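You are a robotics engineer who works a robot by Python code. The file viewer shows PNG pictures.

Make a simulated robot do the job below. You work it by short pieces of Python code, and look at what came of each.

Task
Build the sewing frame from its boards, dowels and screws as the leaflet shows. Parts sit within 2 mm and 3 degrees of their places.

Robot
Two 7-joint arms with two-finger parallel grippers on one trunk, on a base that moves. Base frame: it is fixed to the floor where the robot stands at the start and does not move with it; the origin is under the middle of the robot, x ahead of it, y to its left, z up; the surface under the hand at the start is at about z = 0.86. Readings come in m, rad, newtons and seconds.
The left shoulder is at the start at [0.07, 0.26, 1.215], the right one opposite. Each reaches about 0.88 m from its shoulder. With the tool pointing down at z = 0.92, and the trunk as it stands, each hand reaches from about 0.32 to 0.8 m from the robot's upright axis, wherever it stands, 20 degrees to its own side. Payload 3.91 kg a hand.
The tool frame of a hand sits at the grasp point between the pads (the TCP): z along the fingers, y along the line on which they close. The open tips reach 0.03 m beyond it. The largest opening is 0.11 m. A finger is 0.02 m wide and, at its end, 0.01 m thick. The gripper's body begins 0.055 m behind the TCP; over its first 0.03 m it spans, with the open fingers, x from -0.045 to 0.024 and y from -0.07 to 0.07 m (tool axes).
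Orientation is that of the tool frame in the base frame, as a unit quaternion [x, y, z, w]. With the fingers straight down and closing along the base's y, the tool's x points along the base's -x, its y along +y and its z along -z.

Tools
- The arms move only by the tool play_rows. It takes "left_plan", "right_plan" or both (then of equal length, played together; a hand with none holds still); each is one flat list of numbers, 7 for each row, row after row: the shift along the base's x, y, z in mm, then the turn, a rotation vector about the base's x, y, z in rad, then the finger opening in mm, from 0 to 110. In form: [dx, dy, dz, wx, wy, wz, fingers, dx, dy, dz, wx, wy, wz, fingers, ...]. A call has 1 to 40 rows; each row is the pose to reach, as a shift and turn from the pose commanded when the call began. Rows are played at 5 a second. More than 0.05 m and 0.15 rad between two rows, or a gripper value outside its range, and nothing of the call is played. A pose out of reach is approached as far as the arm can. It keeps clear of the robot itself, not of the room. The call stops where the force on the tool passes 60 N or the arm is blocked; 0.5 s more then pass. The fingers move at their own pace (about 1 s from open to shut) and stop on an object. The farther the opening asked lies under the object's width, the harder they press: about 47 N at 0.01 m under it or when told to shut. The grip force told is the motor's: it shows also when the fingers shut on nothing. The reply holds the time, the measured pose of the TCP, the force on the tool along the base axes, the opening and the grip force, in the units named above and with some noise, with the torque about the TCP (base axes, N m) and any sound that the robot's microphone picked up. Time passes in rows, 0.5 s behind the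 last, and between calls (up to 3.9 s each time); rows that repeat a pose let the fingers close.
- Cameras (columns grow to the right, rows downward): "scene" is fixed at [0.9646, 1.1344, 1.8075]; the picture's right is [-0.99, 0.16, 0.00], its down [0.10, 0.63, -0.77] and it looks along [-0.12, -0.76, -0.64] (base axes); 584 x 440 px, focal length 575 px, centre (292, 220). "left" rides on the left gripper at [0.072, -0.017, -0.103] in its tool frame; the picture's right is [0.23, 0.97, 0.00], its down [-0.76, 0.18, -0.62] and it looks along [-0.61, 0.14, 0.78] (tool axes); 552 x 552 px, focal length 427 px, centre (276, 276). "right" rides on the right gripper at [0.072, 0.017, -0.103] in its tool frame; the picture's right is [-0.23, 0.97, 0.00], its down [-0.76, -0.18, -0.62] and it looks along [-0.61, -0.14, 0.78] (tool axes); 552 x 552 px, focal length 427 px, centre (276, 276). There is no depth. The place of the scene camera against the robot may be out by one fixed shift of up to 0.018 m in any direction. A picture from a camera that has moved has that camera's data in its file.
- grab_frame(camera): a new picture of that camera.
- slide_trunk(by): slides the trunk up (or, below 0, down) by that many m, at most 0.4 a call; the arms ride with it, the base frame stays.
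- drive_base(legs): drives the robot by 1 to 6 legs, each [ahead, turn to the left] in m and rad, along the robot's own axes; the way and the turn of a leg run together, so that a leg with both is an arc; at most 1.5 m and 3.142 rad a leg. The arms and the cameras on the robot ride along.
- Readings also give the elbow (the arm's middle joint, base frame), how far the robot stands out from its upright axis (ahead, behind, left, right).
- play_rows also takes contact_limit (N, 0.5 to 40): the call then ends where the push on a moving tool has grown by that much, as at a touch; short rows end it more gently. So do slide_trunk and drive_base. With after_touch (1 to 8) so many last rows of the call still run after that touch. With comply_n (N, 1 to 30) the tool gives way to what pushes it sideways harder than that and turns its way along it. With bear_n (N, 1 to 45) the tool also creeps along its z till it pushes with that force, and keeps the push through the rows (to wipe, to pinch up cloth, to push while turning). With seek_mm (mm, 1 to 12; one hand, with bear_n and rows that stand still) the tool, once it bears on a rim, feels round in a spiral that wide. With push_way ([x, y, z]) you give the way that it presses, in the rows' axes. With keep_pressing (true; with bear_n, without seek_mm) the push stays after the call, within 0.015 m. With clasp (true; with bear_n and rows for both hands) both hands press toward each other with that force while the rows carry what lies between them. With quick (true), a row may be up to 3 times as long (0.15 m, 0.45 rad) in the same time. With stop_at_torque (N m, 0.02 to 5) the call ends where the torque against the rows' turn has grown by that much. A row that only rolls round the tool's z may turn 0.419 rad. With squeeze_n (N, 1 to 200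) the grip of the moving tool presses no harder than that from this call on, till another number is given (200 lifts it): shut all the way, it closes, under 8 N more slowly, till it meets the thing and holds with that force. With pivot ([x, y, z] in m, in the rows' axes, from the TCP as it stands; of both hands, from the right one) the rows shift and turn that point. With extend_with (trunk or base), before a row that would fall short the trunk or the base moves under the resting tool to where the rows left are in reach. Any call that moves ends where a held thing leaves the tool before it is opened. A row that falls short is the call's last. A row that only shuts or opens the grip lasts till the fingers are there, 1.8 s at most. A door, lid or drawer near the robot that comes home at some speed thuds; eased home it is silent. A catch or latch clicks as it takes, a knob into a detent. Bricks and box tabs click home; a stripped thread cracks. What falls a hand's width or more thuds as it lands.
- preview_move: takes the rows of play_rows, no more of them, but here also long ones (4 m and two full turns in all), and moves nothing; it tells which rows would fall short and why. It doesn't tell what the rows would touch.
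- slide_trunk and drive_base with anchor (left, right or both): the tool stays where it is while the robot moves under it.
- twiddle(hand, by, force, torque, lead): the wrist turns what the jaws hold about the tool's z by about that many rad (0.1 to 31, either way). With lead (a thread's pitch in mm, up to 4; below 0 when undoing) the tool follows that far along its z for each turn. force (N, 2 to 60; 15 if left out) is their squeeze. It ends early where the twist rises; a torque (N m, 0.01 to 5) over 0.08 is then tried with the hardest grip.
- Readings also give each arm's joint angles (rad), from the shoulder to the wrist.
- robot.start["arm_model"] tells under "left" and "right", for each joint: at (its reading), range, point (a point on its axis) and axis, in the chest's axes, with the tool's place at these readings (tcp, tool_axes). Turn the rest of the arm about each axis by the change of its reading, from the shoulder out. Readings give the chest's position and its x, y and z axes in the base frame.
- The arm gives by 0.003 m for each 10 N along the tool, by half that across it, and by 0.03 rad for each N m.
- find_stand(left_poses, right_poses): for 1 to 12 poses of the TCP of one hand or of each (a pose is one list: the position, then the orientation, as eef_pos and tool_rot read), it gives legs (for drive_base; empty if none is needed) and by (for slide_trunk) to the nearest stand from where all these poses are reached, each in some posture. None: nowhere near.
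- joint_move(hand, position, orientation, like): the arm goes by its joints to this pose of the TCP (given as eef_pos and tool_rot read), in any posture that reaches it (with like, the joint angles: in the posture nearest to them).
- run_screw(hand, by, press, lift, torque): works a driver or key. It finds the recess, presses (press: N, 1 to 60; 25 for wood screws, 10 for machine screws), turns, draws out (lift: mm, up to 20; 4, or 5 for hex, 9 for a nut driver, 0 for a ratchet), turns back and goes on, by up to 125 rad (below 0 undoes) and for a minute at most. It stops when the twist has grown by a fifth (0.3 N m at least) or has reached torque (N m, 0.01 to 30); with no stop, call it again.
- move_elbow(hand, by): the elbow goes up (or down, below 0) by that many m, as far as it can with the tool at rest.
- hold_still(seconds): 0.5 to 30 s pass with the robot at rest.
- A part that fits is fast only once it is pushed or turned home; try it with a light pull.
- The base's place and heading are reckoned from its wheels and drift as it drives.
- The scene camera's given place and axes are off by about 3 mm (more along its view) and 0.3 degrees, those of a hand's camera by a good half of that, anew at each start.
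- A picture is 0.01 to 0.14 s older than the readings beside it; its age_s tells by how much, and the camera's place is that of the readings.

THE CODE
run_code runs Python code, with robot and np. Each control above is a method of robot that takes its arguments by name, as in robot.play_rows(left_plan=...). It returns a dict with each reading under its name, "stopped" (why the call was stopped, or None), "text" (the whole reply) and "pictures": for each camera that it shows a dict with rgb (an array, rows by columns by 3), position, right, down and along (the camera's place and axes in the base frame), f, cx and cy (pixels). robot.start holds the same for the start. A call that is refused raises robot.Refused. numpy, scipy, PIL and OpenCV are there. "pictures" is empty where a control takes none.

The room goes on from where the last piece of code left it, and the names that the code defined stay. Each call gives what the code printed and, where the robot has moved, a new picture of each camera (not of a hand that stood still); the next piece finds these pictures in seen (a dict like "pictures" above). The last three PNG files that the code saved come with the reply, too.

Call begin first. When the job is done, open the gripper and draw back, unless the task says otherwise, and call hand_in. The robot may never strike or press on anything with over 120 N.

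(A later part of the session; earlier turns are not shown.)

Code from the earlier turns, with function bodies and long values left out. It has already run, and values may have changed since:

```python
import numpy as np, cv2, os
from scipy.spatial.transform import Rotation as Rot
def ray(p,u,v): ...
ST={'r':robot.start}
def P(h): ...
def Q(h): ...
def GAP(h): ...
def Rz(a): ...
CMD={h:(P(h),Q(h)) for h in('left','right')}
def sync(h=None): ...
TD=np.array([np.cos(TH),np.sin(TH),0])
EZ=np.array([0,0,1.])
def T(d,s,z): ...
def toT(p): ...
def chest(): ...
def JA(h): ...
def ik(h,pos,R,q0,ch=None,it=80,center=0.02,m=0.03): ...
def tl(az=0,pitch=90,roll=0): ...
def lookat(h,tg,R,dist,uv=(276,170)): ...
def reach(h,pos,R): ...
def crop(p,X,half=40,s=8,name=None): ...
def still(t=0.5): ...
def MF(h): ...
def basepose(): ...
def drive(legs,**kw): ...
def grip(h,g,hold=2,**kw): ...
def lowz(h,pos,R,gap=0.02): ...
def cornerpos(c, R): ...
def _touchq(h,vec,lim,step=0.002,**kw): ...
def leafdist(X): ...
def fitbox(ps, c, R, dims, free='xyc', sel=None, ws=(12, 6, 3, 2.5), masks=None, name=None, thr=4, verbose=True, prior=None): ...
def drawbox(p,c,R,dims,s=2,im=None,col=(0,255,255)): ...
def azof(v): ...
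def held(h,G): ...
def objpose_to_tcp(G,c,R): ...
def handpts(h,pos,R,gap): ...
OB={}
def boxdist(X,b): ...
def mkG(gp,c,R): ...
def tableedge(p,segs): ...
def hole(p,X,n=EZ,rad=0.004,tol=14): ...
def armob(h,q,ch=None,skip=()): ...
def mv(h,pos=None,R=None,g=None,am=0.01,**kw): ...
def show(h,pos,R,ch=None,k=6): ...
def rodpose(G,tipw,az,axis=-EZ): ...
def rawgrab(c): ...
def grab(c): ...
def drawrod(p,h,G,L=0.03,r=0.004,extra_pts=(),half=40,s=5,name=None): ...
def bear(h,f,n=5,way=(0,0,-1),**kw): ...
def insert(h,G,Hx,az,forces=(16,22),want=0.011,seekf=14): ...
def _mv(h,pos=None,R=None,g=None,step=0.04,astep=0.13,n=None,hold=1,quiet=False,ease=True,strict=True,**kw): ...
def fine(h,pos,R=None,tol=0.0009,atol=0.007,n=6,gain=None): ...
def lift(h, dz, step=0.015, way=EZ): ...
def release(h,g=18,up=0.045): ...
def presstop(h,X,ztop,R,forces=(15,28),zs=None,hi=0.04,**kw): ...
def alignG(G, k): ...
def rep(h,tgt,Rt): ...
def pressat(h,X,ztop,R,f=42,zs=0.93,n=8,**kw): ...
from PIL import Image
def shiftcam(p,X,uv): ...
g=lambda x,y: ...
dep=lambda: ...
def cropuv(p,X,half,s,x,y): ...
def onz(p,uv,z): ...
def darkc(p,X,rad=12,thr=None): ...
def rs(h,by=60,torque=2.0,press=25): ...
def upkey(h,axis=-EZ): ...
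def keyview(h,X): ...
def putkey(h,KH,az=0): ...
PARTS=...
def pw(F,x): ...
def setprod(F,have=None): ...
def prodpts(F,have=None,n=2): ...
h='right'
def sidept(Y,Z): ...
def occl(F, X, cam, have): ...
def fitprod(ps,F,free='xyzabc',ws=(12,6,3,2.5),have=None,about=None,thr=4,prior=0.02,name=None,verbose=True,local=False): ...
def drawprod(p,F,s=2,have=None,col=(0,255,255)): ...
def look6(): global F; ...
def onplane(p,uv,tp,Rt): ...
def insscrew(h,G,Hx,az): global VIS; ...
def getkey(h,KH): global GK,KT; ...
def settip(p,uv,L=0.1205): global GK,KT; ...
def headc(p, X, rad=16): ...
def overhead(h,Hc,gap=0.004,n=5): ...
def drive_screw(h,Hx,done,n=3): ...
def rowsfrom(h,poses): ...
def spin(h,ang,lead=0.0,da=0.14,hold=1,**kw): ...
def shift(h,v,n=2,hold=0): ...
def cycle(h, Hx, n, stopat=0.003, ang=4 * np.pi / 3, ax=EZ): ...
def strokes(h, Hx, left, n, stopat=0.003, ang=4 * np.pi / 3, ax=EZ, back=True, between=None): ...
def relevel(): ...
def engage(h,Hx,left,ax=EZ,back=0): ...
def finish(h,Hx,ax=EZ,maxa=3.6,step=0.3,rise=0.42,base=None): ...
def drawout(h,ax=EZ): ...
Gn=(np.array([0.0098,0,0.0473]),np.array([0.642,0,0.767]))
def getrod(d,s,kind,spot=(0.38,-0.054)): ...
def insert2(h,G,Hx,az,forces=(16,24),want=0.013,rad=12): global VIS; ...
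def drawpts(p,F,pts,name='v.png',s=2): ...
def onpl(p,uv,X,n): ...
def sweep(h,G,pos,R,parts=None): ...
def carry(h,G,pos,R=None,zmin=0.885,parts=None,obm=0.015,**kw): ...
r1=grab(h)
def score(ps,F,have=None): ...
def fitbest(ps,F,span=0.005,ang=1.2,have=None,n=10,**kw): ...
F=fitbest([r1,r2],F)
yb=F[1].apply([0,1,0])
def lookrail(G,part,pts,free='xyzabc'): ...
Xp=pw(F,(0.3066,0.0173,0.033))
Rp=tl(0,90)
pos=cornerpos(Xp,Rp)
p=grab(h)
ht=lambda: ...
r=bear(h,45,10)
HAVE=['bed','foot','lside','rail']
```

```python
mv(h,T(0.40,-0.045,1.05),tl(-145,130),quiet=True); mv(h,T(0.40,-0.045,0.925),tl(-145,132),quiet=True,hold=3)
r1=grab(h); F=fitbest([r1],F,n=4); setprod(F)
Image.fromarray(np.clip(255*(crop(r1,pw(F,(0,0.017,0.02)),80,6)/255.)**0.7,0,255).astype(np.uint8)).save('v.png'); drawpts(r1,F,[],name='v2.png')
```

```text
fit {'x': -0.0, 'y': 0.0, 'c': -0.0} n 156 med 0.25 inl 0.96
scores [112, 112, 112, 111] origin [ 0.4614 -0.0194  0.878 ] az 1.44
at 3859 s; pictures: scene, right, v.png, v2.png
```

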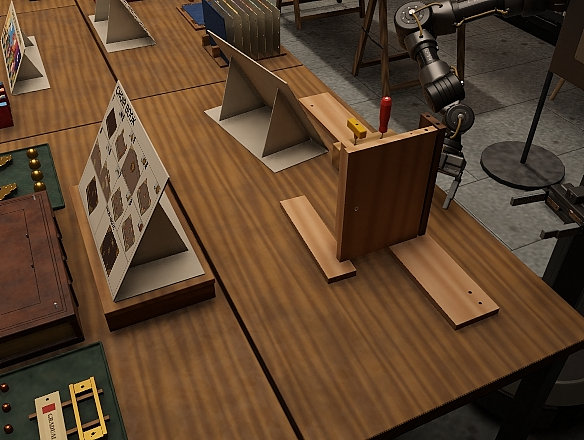

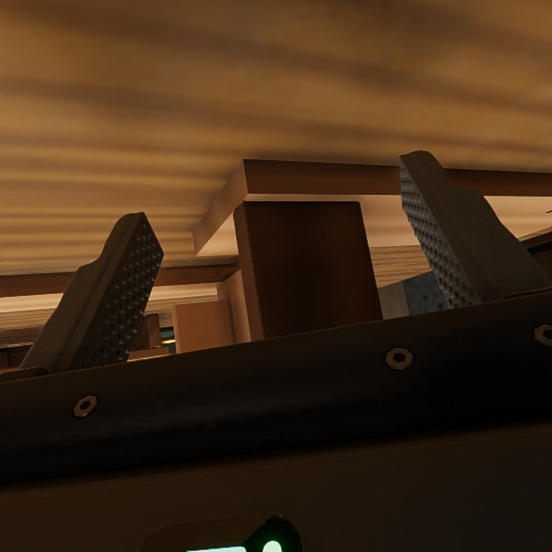

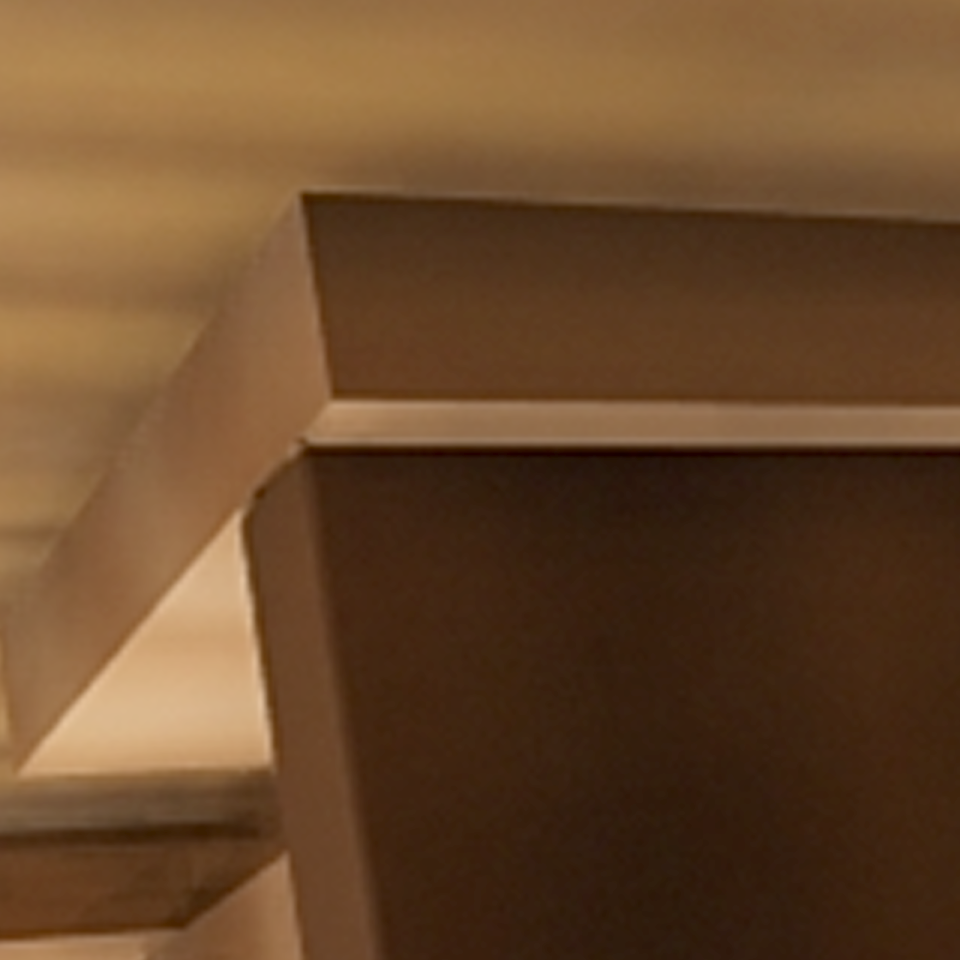

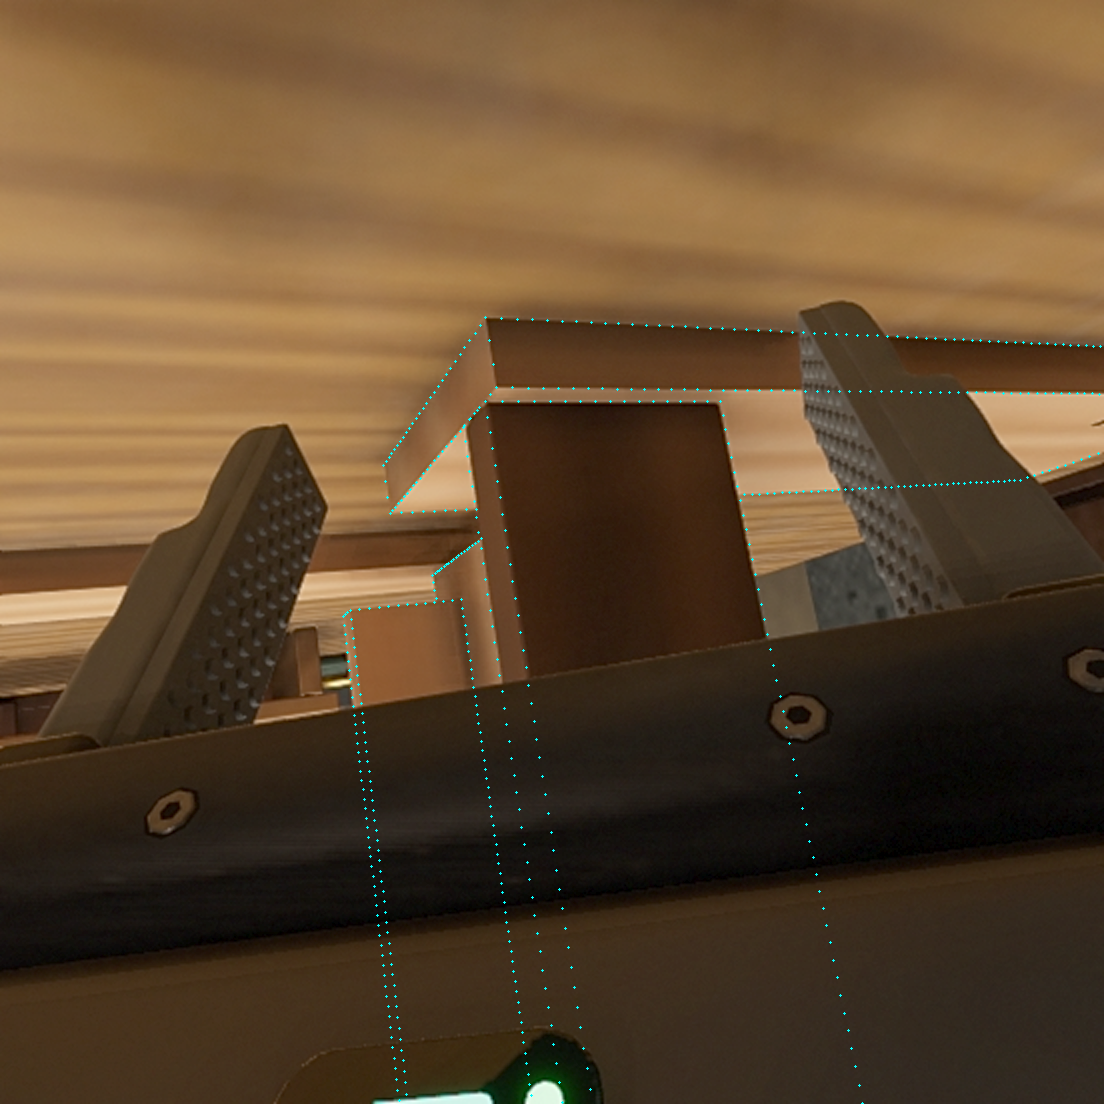

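```python
def chestat(d,s,hd,z=None):
    c0=chest(); d0,s0,a0=basepose(); dR=Rot.from_rotvec([0,0,hd-a0]); b0=T(d0,s0,0); off=c0[0]-b0
    p=T(d,s,0)+dR.apply(off); 
    if z is not None: p[2]=z
    return p,dR.as_matrix()@c0[1]
H3=pw(F,(0,0.0275,0.267)); print(toT(H3),basepose(),chest()[0][2])
d0,s0,a0=basepose()
for hd,x in[(0.3,0.0),(0.3,0.08),(0.5,0.05),(0.5,0.12),(0.7,0.12)]:
    ch=chestat(d0+x*np.cos(hd),s0+x*np.sin(hd),hd); print('stand',hd,x)
    for az in(-135,):
        pI,RI=rodpose(Gn,H3,az); q,e=ik('right',pI,RI,JA('right'),ch); print('  dowel',az,q.round(2),round(e,4),armob('right',q,ch))
    show('right',pw(F,(0.19,0.0055,0.284)),tl(1.4,0,0),ch,k=2)
```

```text
[0.4821 0.2482 0.878 ] (np.float64(-0.12007210393153839), np.float64(0.03624375611679685), np.float64(-0.008016692563109717)) 1.3178
stand 0.3 0.0
  dowel -135 [ 1.06  0.21 -1.43  1.43 -0.72 -0.81  1.75] 0.0 (0.014, 'rail')
   [ 1.33 -0.16 -2.06  1.38 -0.01 -1.87 -1.05] 0.13 [ 0.34 -0.    1.22] (0.071, 'rail')
   [ 1.29 -0.15 -1.93  1.36 -0.35 -1.88 -0.83] 0.13 [ 0.34 -0.01  1.21] (0.07, 'rail')
stand 0.3 0.08
  dowel -135 [ 0.98  0.25 -1.41  1.71 -0.86 -1.02  1.92] 0.0 (-0.01, 'rail')
stand 0.5 0.05
  dowel -135 [ 0.98  0.5  -1.39  1.83 -0.86 -1.02  2.03] 0.0 (-0.021, 'rail')
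   [ 0.22 -0.37 -0.73  1.63  1.25 -0.04  2.65] 0.03 [0.12 0.05 0.99] (0.156, 'table')
stand 0.5 0.12
  dowel -135 [ 0.96  0.5  -1.45  2.04 -1.09 -1.17  2.36] 0.0 (-0.06, 'rail')
   [ 0.03 -0.37 -0.82  1.84  1.25  0.05  2.53] 0.03 [0.13 0.05 0.97] (0.147, 'table')
stand 0.7 0.12
  dowel -135 [ 0.97  0.78 -1.54  2.22 -1.03 -1.23  2.51] 0.0 (-0.06, 'rail')
   [-0.05 -0.31 -0.63  2.08  1.2   0.06  2.45] 0.09 [0.11 0.06 0.96] (0.151, 'table')
at 3859 s; pictures: none, as the robot has not moved
```

```python
def LDframe(d,s,psi):
    y=Rz(psi).apply(TD); return (T(d,s,0.878),Rot.from_matrix(np.c_[EZ,y,np.cross(EZ,y)]))
Fs=F
for psi,Od,Os in[(75,0.533,0.03),(65,0.50,0.0)]:
  Fn=LDframe(Od,Os,psi); HV=HAVE; setprod(Fn)
  for st in[(-0.15,0.04,0.1)]:
    ch=chestat(*st); print('== psi',psi,'stand',st)
    H=pw(Fn,(0,0.0275,0.267)); print('dowel',toT(H)); pI,RI=rodpose(Gn,H,-130); show('right',pI,RI,ch,k=1)
    print('bar'); 
    for roll in(0,180): show('right',pw(Fn,(0.19,0.0055,0.284)),tl(psi,0,roll),ch,k=1)
    print('end grip'); 
    for roll in(90,-90): show('left',pw(Fn,(-0.009,0.085,0.305)),tl(psi-90,0,roll),ch,k=1)
    print('right side'); 
    for roll in(90,-90): show('right',pw(Fn,(0.309,0.02,0.165)),tl(psi,0,roll),ch,k=1)
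    print('top dowels')
    for v in[(0.0173,0.016),(0.0275,0.267)]:
        pI,RI=rodpose(Gn,pw(Fn,(0.3,)+v),-125); show('right',pI,RI,ch,k=1)
setprod(Fs)
```

```text
== psi 75 stand (-0.15, 0.04, 0.1)
dowel [0.2822 0.1257 0.878 ]
   [ 0.95  0.3  -1.54  2.02 -0.87 -1.06  1.9 ] 0.5 [ 0.26 -0.27  1.1 ] (0.045, 'red')
bar
   [ 0.2   0.33 -0.59  2.13 -0.62 -0.22 -2.52] 0.38 [ 0.05 -0.31  0.97] (0.146, 'red')
   [ 0.22  0.37 -0.65  2.14 -0.55 -0.22  0.63] 0.38 [ 0.06 -0.32  0.97] (0.146, 'red')
end grip
   [-0.08  0.42 -1.03  1.73  0.71  0.09  1.83] 0.76 [-0.13  0.43  0.96] (0.115, 'lside')
   [-0.19  0.34 -0.81  1.75  0.5   0.14 -1.39] 0.74 [-0.16  0.41  0.96] (0.115, 'lside')
right side
   [ 0.72  0.48 -0.72  2.01 -0.57 -0.15 -0.52] 0.5 [ 0.21 -0.34  1.07] (0.055, 'red')
   [ 0.61  0.32 -0.45  2.   -0.84 -0.19  2.56] 0.44 [ 0.19 -0.3   1.04] (0.062, 'red')
top dowels
   [ 1.84  0.45 -1.65  1.58 -0.94  0.03  1.92] 0.53 [ 0.3  -0.32  1.41] (0.177, 'rail')
   [ 2.14  0.2  -1.74  2.32 -0.96 -0.31  2.87] 0.13 [ 0.27 -0.23  1.52] (0.281, 'rail')
== psi 65 stand (-0.15, 0.04, 0.1)
dowel [0.2696 0.1378 0.878 ]
   [ 0.94  0.26 -1.54  2.02 -0.92 -1.1   1.96] 0.5 [ 0.25 -0.25  1.1 ] (0.049, 'red')
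bar
   [ 0.7   0.51 -1.64  2.2   0.52 -0.42 -2.61] 0.31 [ 0.18 -0.35  1.05] (0.116, 'red')
   [ 0.08  0.25 -0.66  2.2  -0.39 -0.42  0.43] 0.31 [ 0.01 -0.28  0.95] (0.179, 'table')
end grip
   [ 0.    0.56 -1.1   1.74  0.61  0.14  1.97] 0.78 [-0.11  0.48  0.98] (0.115, 'lside')
   [ 0.05  0.58 -1.19  1.73  0.69  0.12 -1.14] 0.78 [-0.1   0.49  0.99] (0.115, 'lside')
right side
   [ 0.67  0.5  -0.79  2.17 -0.4  -0.43 -0.55] 0.34 [ 0.19 -0.35  1.06] (0.077, 'red')
   [ 0.51  0.29 -0.44  2.17 -0.75 -0.45  2.54] 0.35 [ 0.16 -0.29  1.01] (0.094, 'red')
top dowels
   [ 1.86  0.55 -1.66  1.74 -0.94 -0.    1.98] 0.52 [ 0.29 -0.35  1.41] (0.181, 'rail')
   [ 2.16  0.14 -1.74  2.32 -0.96 -0.31  2.93] 0.07 [ 0.27 -0.21  1.52] (0.266, 'rail')
at 3859 s; pictures: none, as the robot has not moved
```

```python
mv(h,T(0.39,-0.06,1.08),tl(-140,125),quiet=True); mv(h,T(0.38,-0.14,1.15),tl(-50,100),quiet=True); mv(h,T(0.36,-0.20,1.20),tl(-20,90),quiet=True)
mv('left',T(0.38,0.32,1.12),tl(-5,45,-135),g=60,quiet=True); mv('left',T(0.40,0.30,1.18),tl(70,90),quiet=True); mv('left',T(0.40,0.22,1.26),tl(0,75),quiet=True,hold=3)
l0=grab('left')
azp=azof(F[1].apply([0,1,0])); Rg=tl(azp,70); pg=pw(F,(0.272,0.112,0.061)); print(toT(pg),reach('left',pg,Rg),reach('left',pg+EZ*0.08,Rg))
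Fn=LDframe(0.533,0.03,75); Gt=mkG((pg,Rg),*F); pe,Re=objpose_to_tcp(Gt,*Fn); print(toT(pe),reach('left',pe,Re))
X=handpts('left',pg,Rg,0.018); print({k:round(float(boxdist(X,b).min()),3) for k,b in OB.items()})
```

```text
[0.5718 0.0444 1.15  ] True True
[0.5031 0.154  1.15  ] True
{'block': 0.347, 'red': 0.323, 'key': 0.311, 'bed': 0.0, 'foot': 0.071, 'lside': 0.24, 'rail': 0.026}
at 3876 s; pictures: scene, right, left
```

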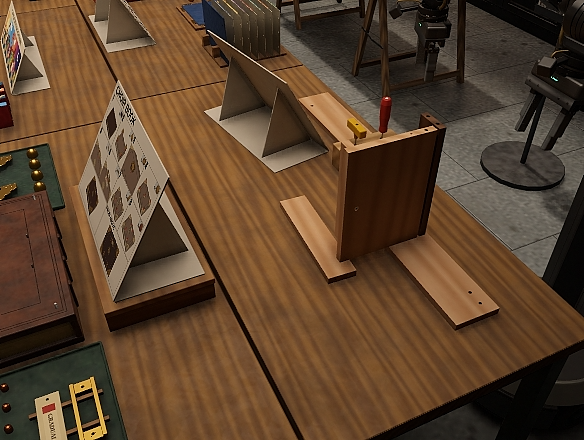

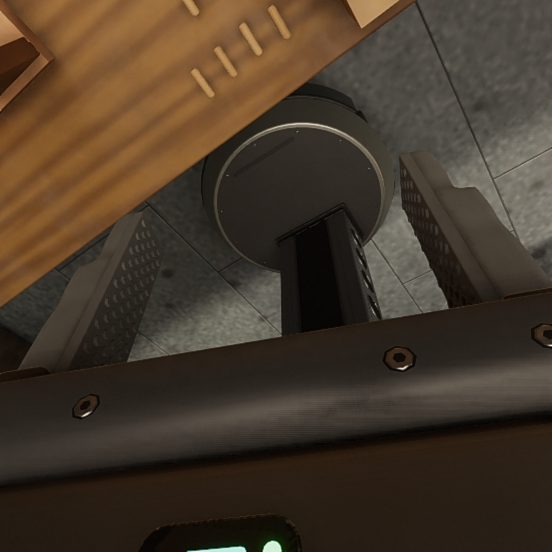

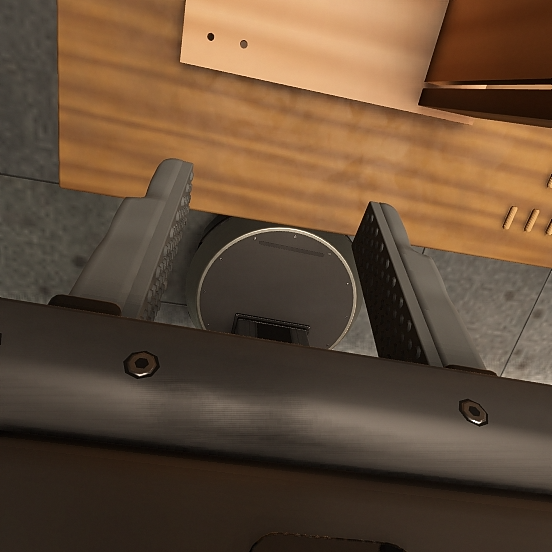

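```python
E0=tableedge(l0,[(0.12,0.24),(0.34,0.41),(-0.1,0.0)]); F=fitbest([l0,grab('right')],F,n=4); setprod(F)
azp=azof(F[1].apply([0,1,0])); Rg=tl(azp,70); pg=pw(F,(0.272,0.110,0.061)); zt=Rg.apply([0,0,1])
mv('left',pg-zt*0.10+EZ*0.01,Rg,g=55,quiet=True,hold=3); l1=grab('left'); F=fitprod([l1,l0],F,'xyc',ws=(5,3),name='v.png'); setprod(F); pg=pw(F,(0.272,0.110,0.061))
mv('left',pg-zt*0.065,Rg,quiet=True,hold=2,om=0.005); r=_touchq('left',pg-CMD['left'][0],5,step=0.004); print(r['stopped'],fine('left',pg,Rg,tol=0.001,n=3))
grip('left',28,hold=1); grip('left',0,hold=4); still(); print(GAP('left'),MF('left')); PG=mkG(grab('left')['tool'],*F)
_mv('left',CMD['left'][0]+EZ*0.015,n=6,hold=3,quiet=True); still(); print(MF('left'),ST['r']['left_wrist_torque'])
```

```text
edge at s=0 0.3029 [0.297 0.3   0.298 0.303 0.303 0.307 0.305 0.305]
fit {'x': -0.0, 'y': 0.0, 'c': -0.0} n 208 med 0.26 inl 0.94
scores [182, 182, 180, 180] origin [ 0.46   -0.0199  0.878 ] az 1.50
fit {'x': 0.1, 'y': 0.6, 'c': 0.1} n 408 med 0.24 inl 0.92
None [-1.  -0.6  0.7]
0.018 [-0.29  0.6   0.46]
[  0.06  -0.24 -16.45] [-0.31, -0.19, 0.0]
at 3895 s; pictures: scene, left, v.png
```

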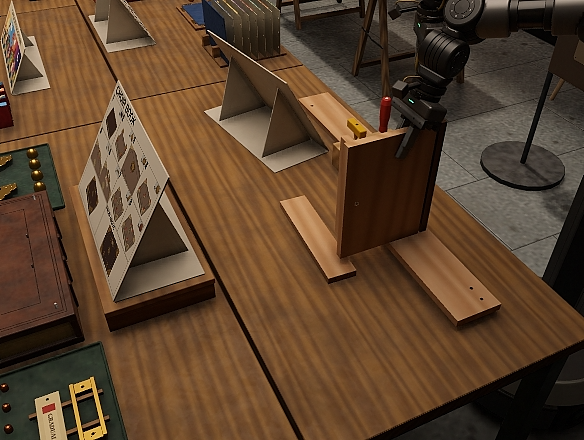

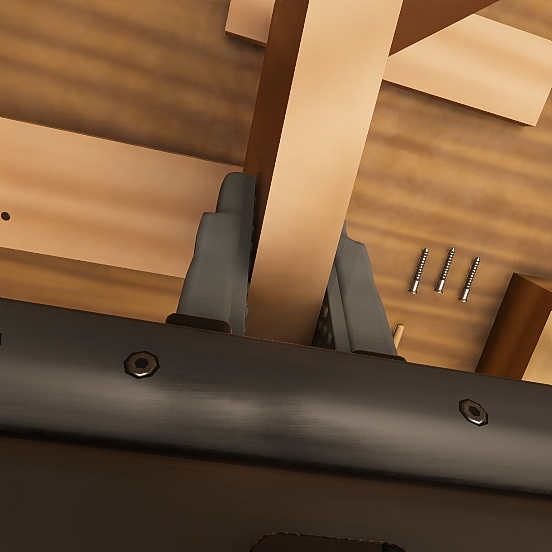

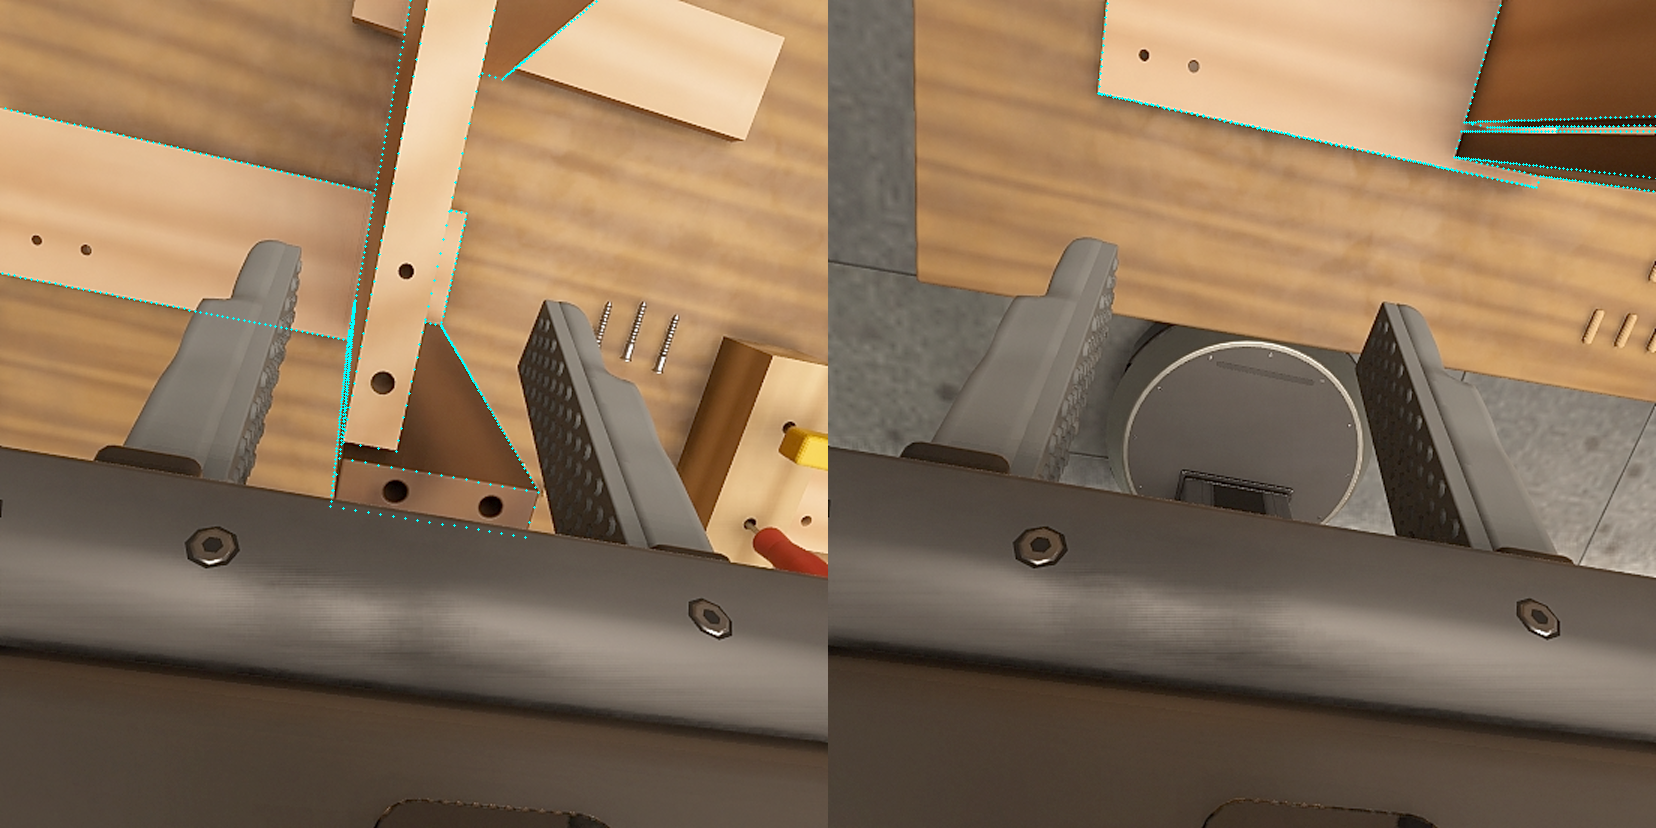

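```python
Fn=LDframe(0.530,0.03,75); pe,Re=objpose_to_tcp(PG,*Fn)
print(carry('left',PG,CMD['left'][0]+EZ*0.015,zmin=0.865))
print(carry('left',PG,pe+EZ*0.03,Re,astep=0.06,step=0.015,hold=2)); print(JA('left'))
carry('left',PG,pe+EZ*0.008,Re,zmin=0.863,hold=3,step=0.008)
r=_touchq('left',[0,0,-0.016],11,step=0.001); still(); print(MF('left'),toT(P('left')-pe)*1000)
shift('left',-EZ*0.0012,hold=2); still(); print(MF('left'),ST['r']['left_wrist_torque'])
F=held('left',PG); yb=F[1].apply([0,1,0]); F=LDframe(*toT(F[0])[:2],azof(yb)); setprod(F)
grip('left',24,hold=2); grip('left',50,hold=1); still(); sync('left'); print(MF('left'))
mv('left',CMD['left'][0]-Re.apply([0,0,0.10]),skip='all',quiet=True,step=0.02,hold=2)
l1=grab('left'); r1=grab('right'); F=fitbest([l1,r1],F,n=4,name='v.png'); setprod(F)
```

```text
{'z0': 0.875, 'zmin': 0.875, 'z1': 0.89, 'hand': 0.152, 'arm': 0.213, 'ob': 0.236}
{'z0': 0.89, 'zmin': 0.89, 'z1': 0.89, 'hand': 0.152, 'arm': 0.212, 'ob': 0.232}
[ 2.094 -0.147 -2.33   1.187 -1.332  0.581  0.883]
[ -0.02  -0.36 -13.7 ] [ 0.4727  1.22   -1.3877]
[  2.15  -0.43 -11.06] [-0.03, -0.42, -0.05]
[-0.22 -0.06 -0.08]
fit {'x': 0.0, 'y': 0.0, 'c': 0.0} n 281 med 0.37 inl 0.92
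scores [200, 200, 200, 200] origin [0.5302 0.0302 0.878 ] az 75.04
at 3916 s; pictures: scene, left, v.png
```

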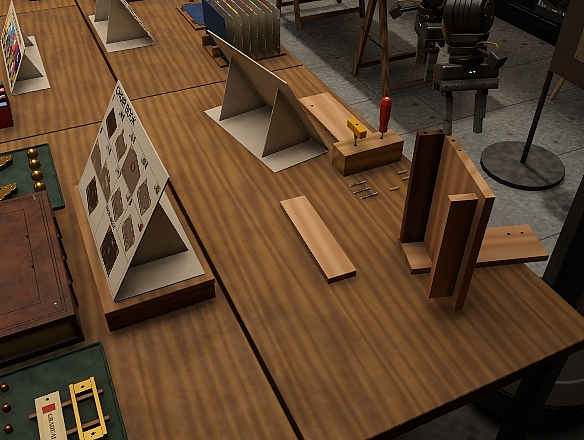

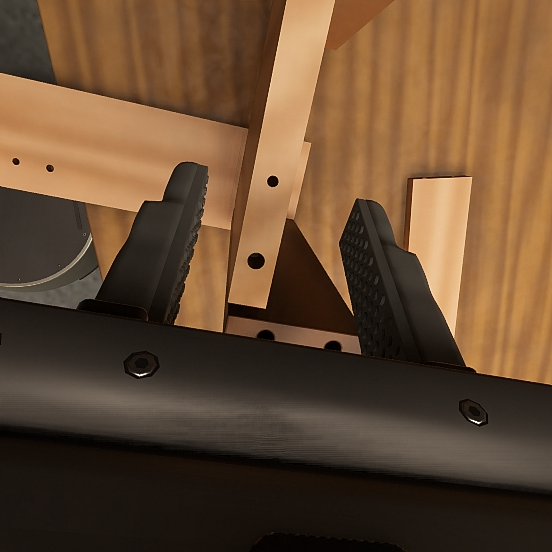

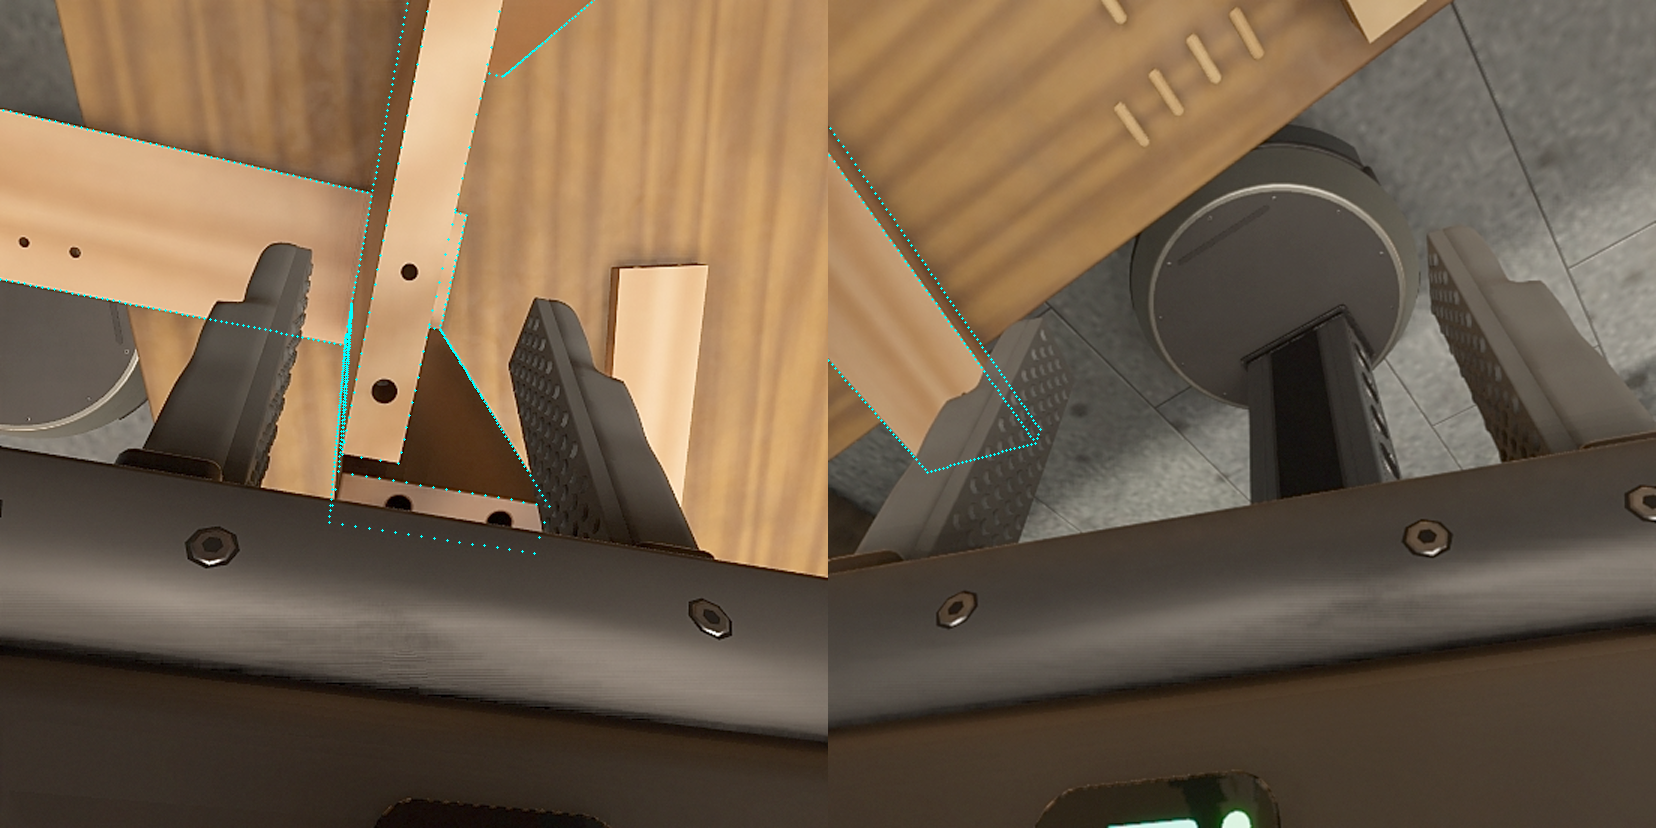

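```python
mv('left',T(0.40,0.36,1.27),tl(40,85),quiet=True)
H3=pw(F,(0,0.0275,0.267)); R=tl(35,80); pos=lookat(h,H3,R,0.22,(276,130)); print(toT(pos),reach(h,pos,R))
mv(h,T(0.33,-0.08,1.10),tl(15,85),quiet=True); mv(h,pos,R,quiet=True,hold=3); s1=grab(h)
H3m=hole(s1,H3); H4=hole(s1,pw(F,(0,0.0275,0.301))); print((F[1].inv().apply(H3m-F[0])*1000).round(1),(F[1].inv().apply(H4-F[0])*1000).round(1)); drawpts(s1,F,[(0,0.0275,0.267),(0,0.0275,0.301)],name='v2.png')
H3=H3m
G=getrod(0.369,-0.122,'dowel'); G=(G[0]+np.array([0.0003,-0.0003,0.0003]),G[1])
```

```text
[0.2645 0.1157 0.9806] True
[  0.   30.  268.1] [  0.  30. 302.]
{'d': 0.3658, 's': -0.122, 'a': 0.0, 'score': 42.0, 'z': 0.86}
pick: err [ 1.3 -1.1  0.6] tip z 0.8606 gap 0.006 0.006
place: gap 0.006 tip z 0.8602
{'d': 0.3804, 's': -0.0548, 'a': 27.0, 'score': 41.3, 'z': 0.86}
lateral -0.3 tip z 0.8607 0.8600 gap 0.0059 tip [ 8.6  0.  46.2] [0.637 0.    0.771]
at 3966 s; pictures: scene, right, left, v2.png
```

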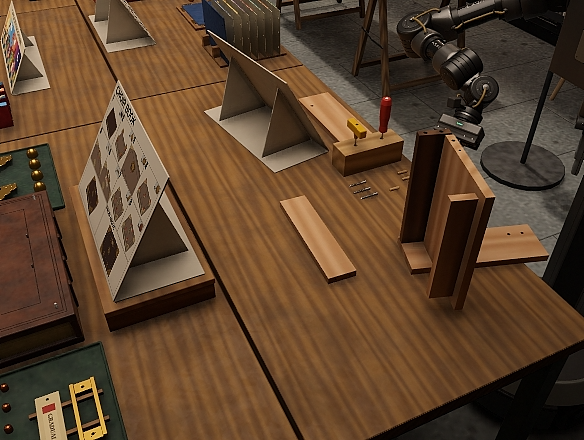

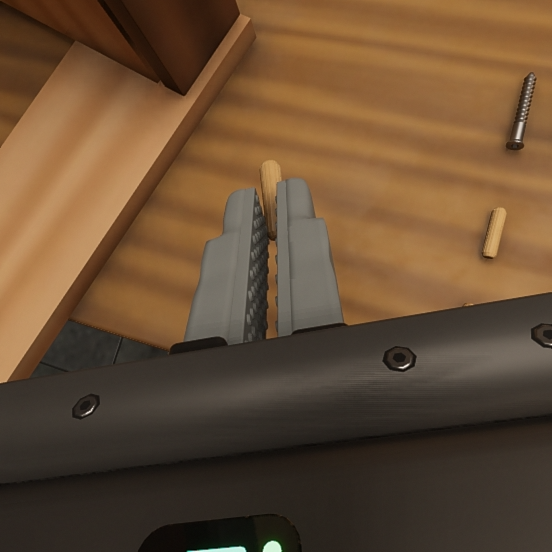

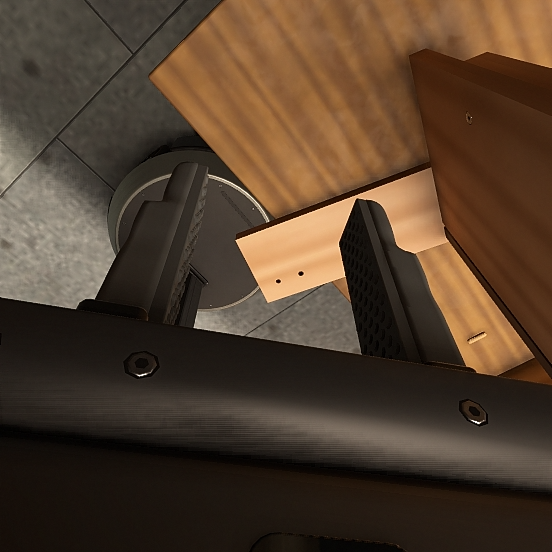

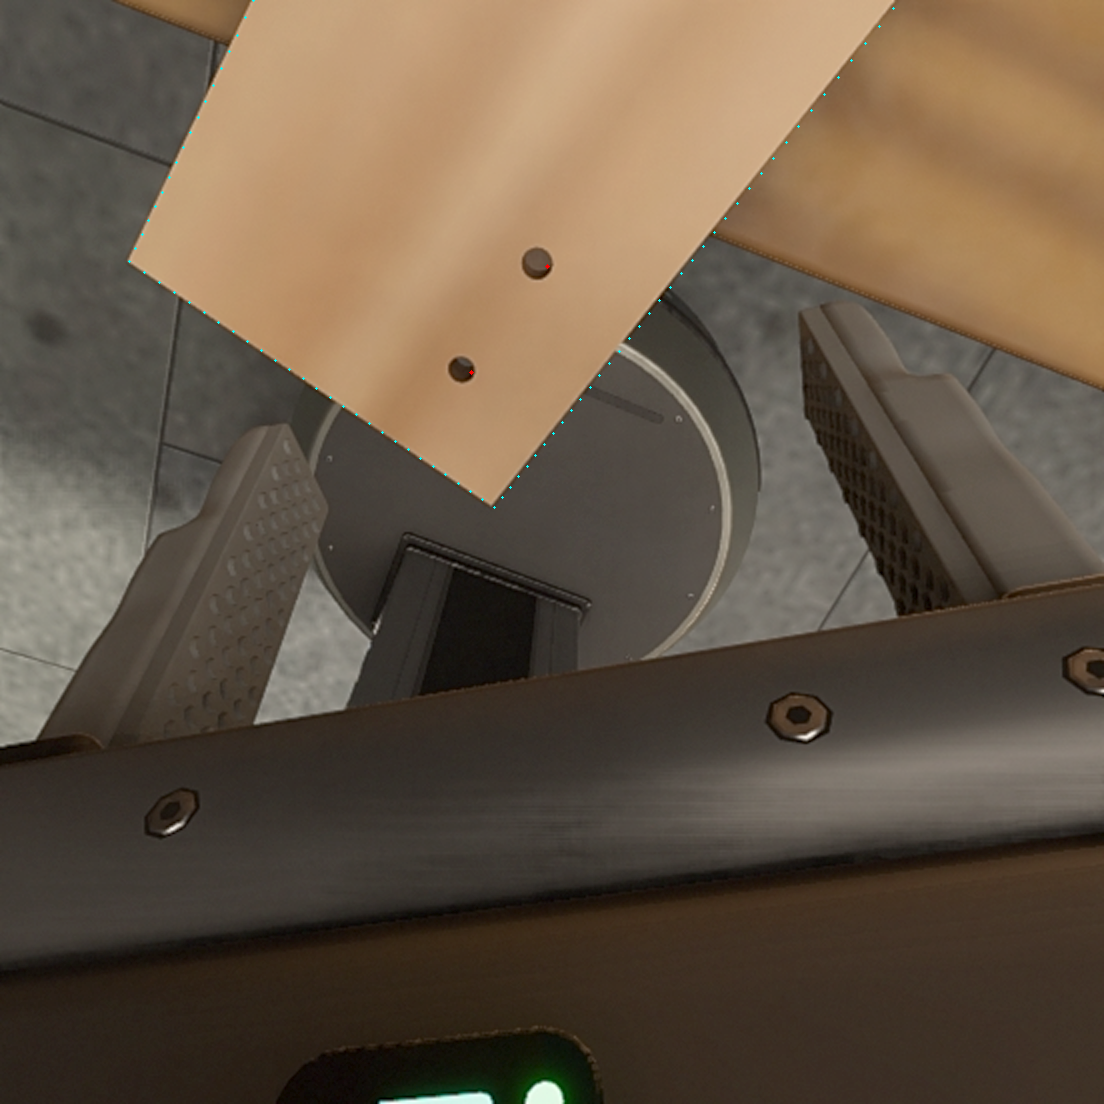

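```python
p=grab(h); drawrod(p,h,G,half=60,s=8,name='v.png'); print(GAP(h))
```

```text
0.0059
at 3966 s; pictures: scene, v.png
```

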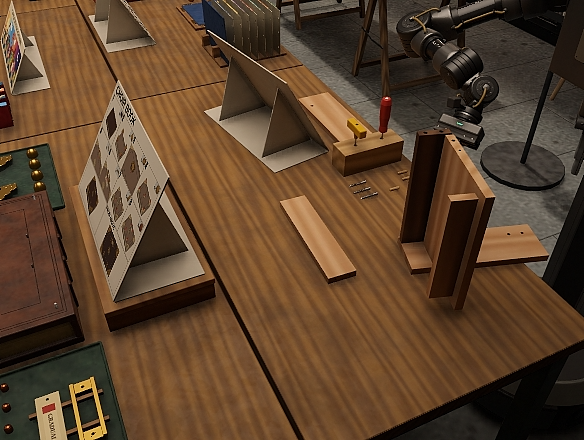

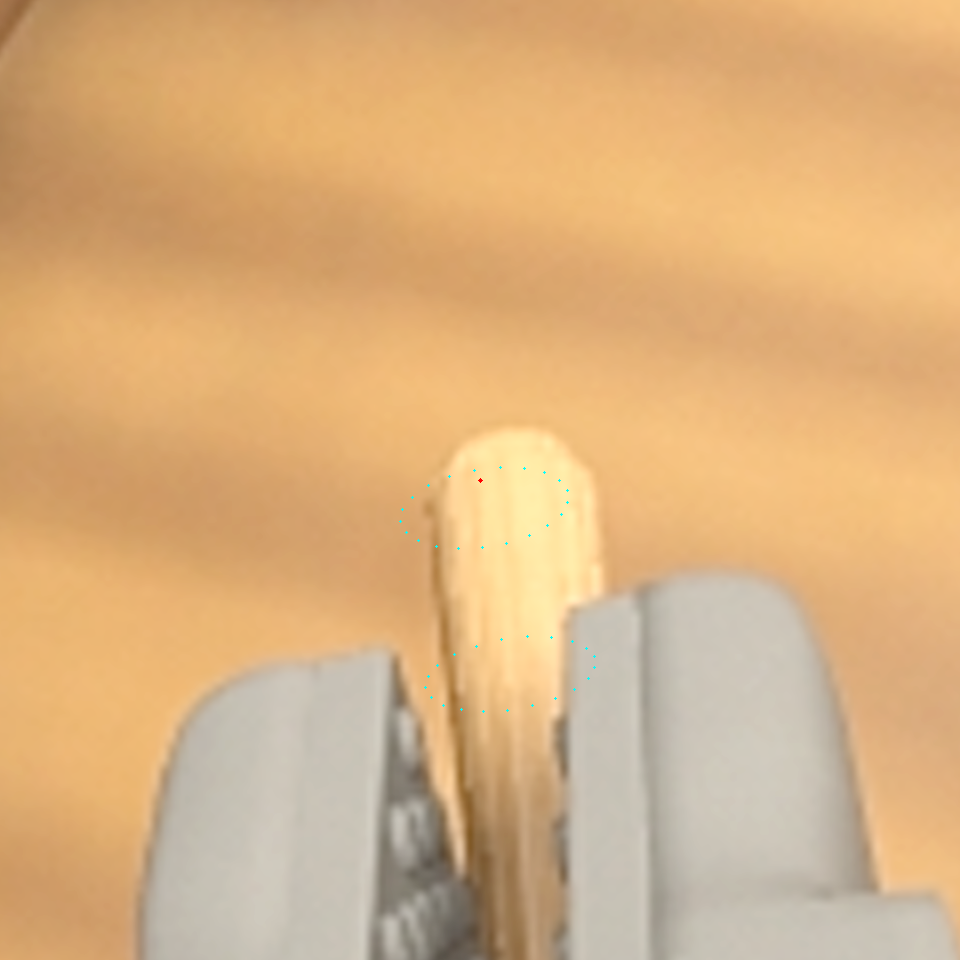

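```python
def fixtip(p,h,G,uv,back=0.025):
    tp,Rt=p['tool']; o_,d_=ray(p,*uv); ot=Rt.inv().apply(o_-tp); dt=Rt.inv().apply(d_); a=np.array([G[1][0],0,G[1][2]]); nrm=np.array([a[2],0,-a[0]])
    t=ot+dt*((G[0]-ot)@nrm)/(dt@nrm); ax=a+np.array([0,t[1]/back,0]); print('tip',(G[0]*1000).round(1),'->',(t*1000).round(1)); return t,ax/np.linalg.norm(ax)
G=fixtip(p,h,G,cropuv(p,p['tool'][0]+p['tool'][1].apply(G[0]),60,8,515,458))
pI,RI=rodpose(G,H3,-125); print(reach(h,pI,RI))
mv(h,T(0.33,0.0,1.04),tl(45,50,90),quiet=True); mv(h,pI+EZ*0.06,RI,quiet=True); mv(h,pI+EZ*0.025,RI,quiet=True,om=0.005)
SKIP=('lside',); Xd=insert2(h,G,H3,-125)
```

```text
tip [ 8.9 -0.3 46.5] -> [ 9.3  1.5 47. ]
True
close view [-1.  -1.8  0. ] aim [ 0.5 -0.1  0. ]
[(0, 0, np.float64(-0.4)), (1.7, 0, np.float64(0.3)), (-1.7, 0, np.float64(3.9)), '12 N 7.2', '19 N 12.4'] off [  0.7  -0.9 -12.4] finger 0.0
at 3991 s; pictures: scene, right, v.png
```

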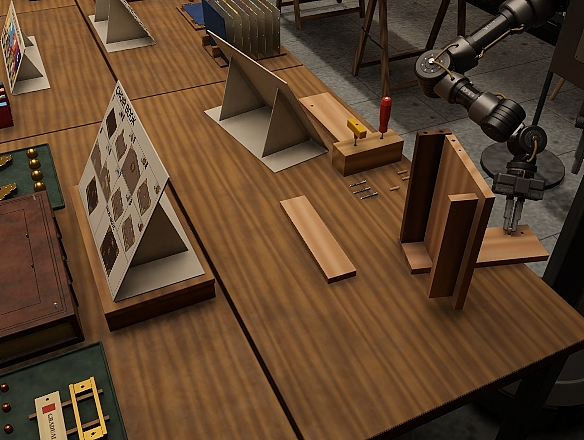

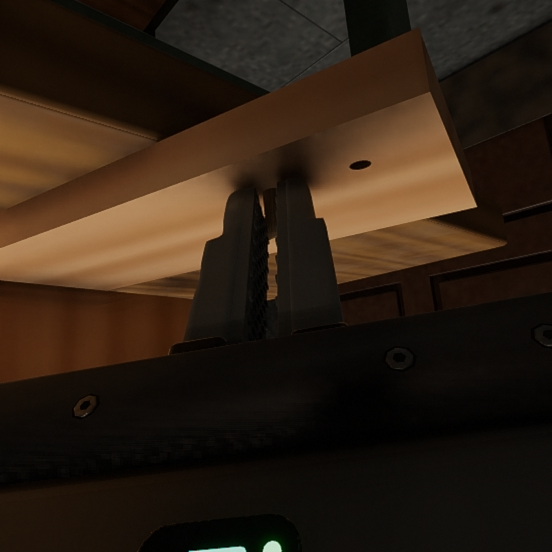

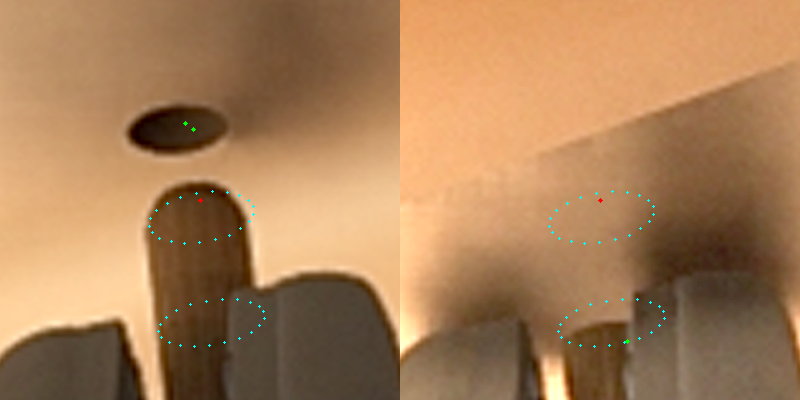

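```python
grip(h,14,hold=1); grip(h,22,hold=0); lift(h,0.055)
mv(h,CMD[h][0]+EZ*0.02,tl(-70,100),quiet=True); grip(h,0,hold=1)
Rp=tl(-20,90); print(reach(h,cornerpos(Xd+EZ*0.018,Rp),Rp))
out=presstop(h,0.5*(Xd+H3),0.878+0.019,Rp,forces=(20,32),om=0.002,skip=('lside',),hi=0.03)
mv(h,T(0.30,0.03,1.02),tl(-20,90),g=90,quiet=True,hold=3); p=grab(h); F=fitbest([p],F,n=4); setprod(F); drawpts(p,F,[(0,0.0287,0.268),(0.018,0.0287,0.268),(0,0.0287,0.302)])
```

```text
True
top stands [19.4, (18, 19.2), (30, 17.5)]
fit {'x': -0.0, 'y': 0.0, 'c': 0.0} n 102 med 0.05 inl 1.00
scores [82, 82, 82, 24] origin [0.5303 0.0298 0.878 ] az 74.75
at 4013 s; pictures: scene, right, v.png
```

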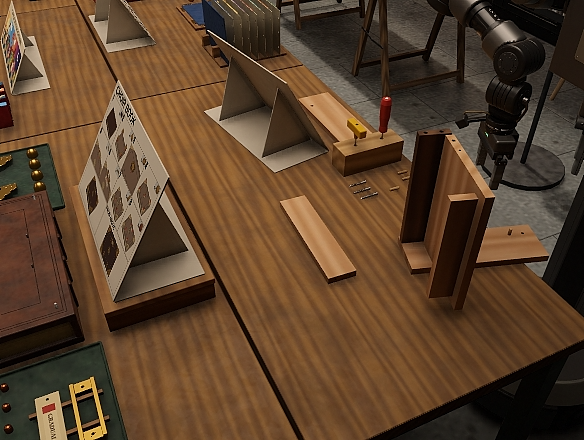

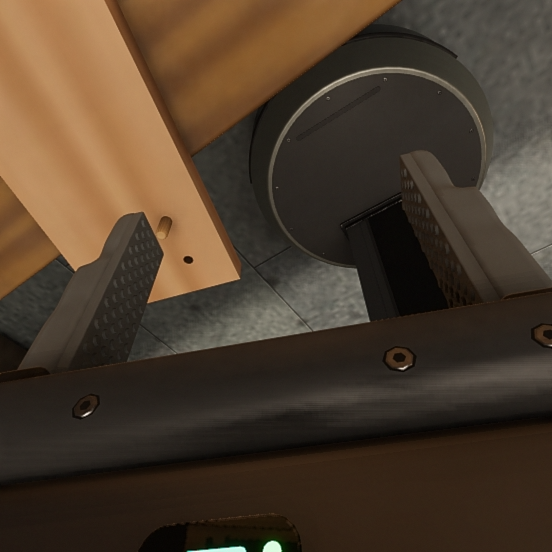

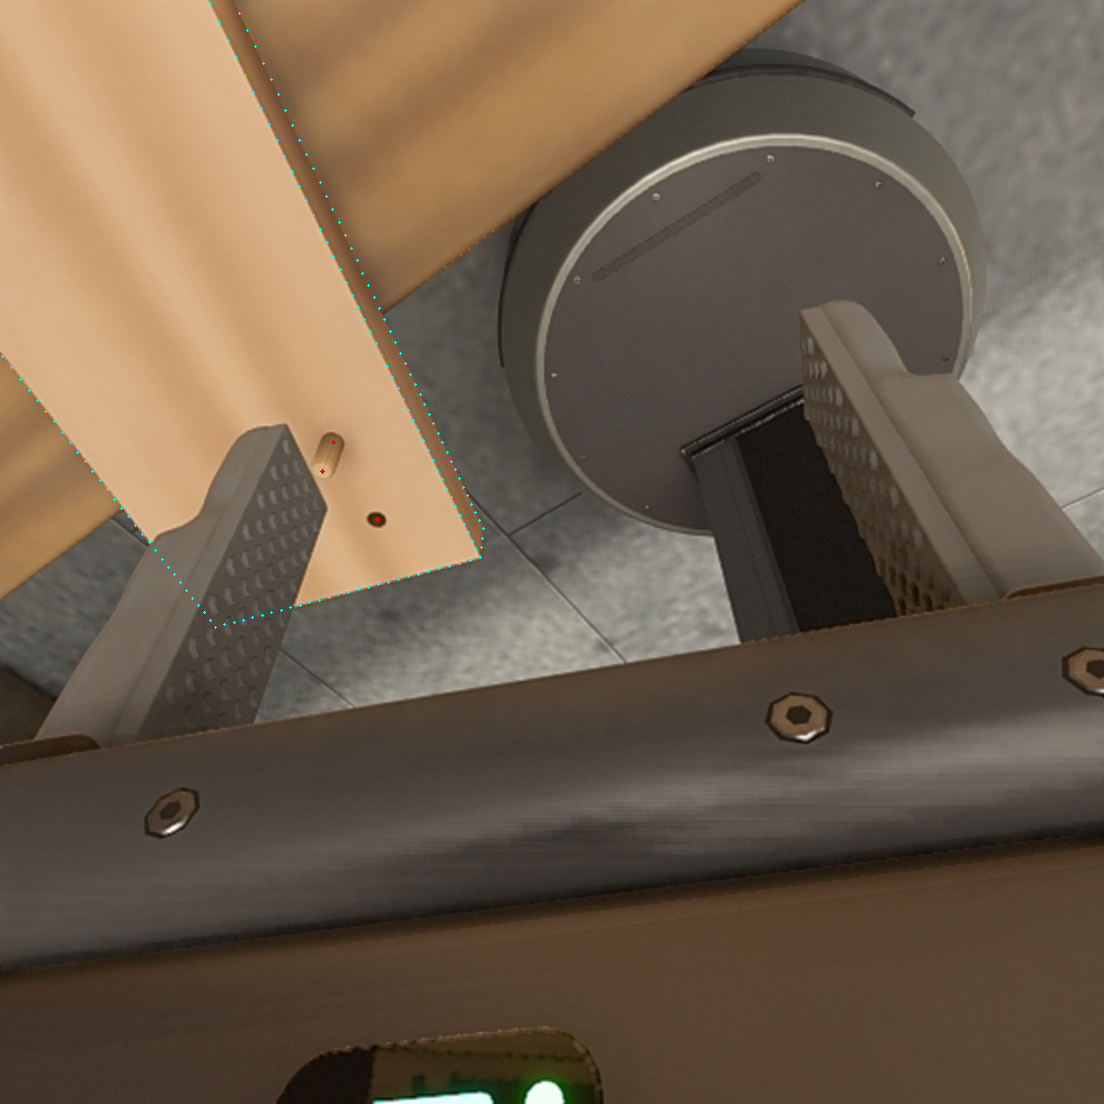

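```python
PARTS['bar']=((0.15,0.029,0.285),(0.3,0.018,0.07))
mv(h,T(0.40,-0.12,1.12),tl(-20,90),quiet=True); mv(h,T(0.44,-0.13,1.10),tl(-60,90),quiet=True)
drive([[0.25,0]]); print(basepose(),toT(P(h)),toT(P('left')))
mv(h,T(0.70,-0.14,1.08),tl(-90,90),quiet=True,hold=3); b0=grab(h)
cB,RB,dB=fitbox([b0],T(0.71,-0.06,0.869),Rz(15.7),(0.07,0.3,0.018),'xyc',ws=(20,12,6,3))
Xe=cB+RB.apply([0,-0.15,0]); R=tl(-90,112); pos=lookat(h,Xe,R,0.19,(276,170)); print(toT(pos),reach(h,pos,R),leafdist(handpts(h,pos,R,0.09)).min())
Image.fromarray(drawbox(b0,cB,RB,dB)).save('v.png')
```

```text
(np.float64(0.13626759620776172), np.float64(0.030981804720810073), np.float64(-0.008016692563109717)) [ 0.6912 -0.1321  1.1043] [0.6528 0.3582 1.2688]
box c [ 0.7067 -0.0588  0.869 ] x [ 0.9999 -0.0171  0.    ] dims [ 70. 300.  18.] n 86 med 0.04 inl 1.00
[ 0.7033 -0.2396  0.9317] True 0.0
at 4022 s; pictures: scene, right, left, v.png
```

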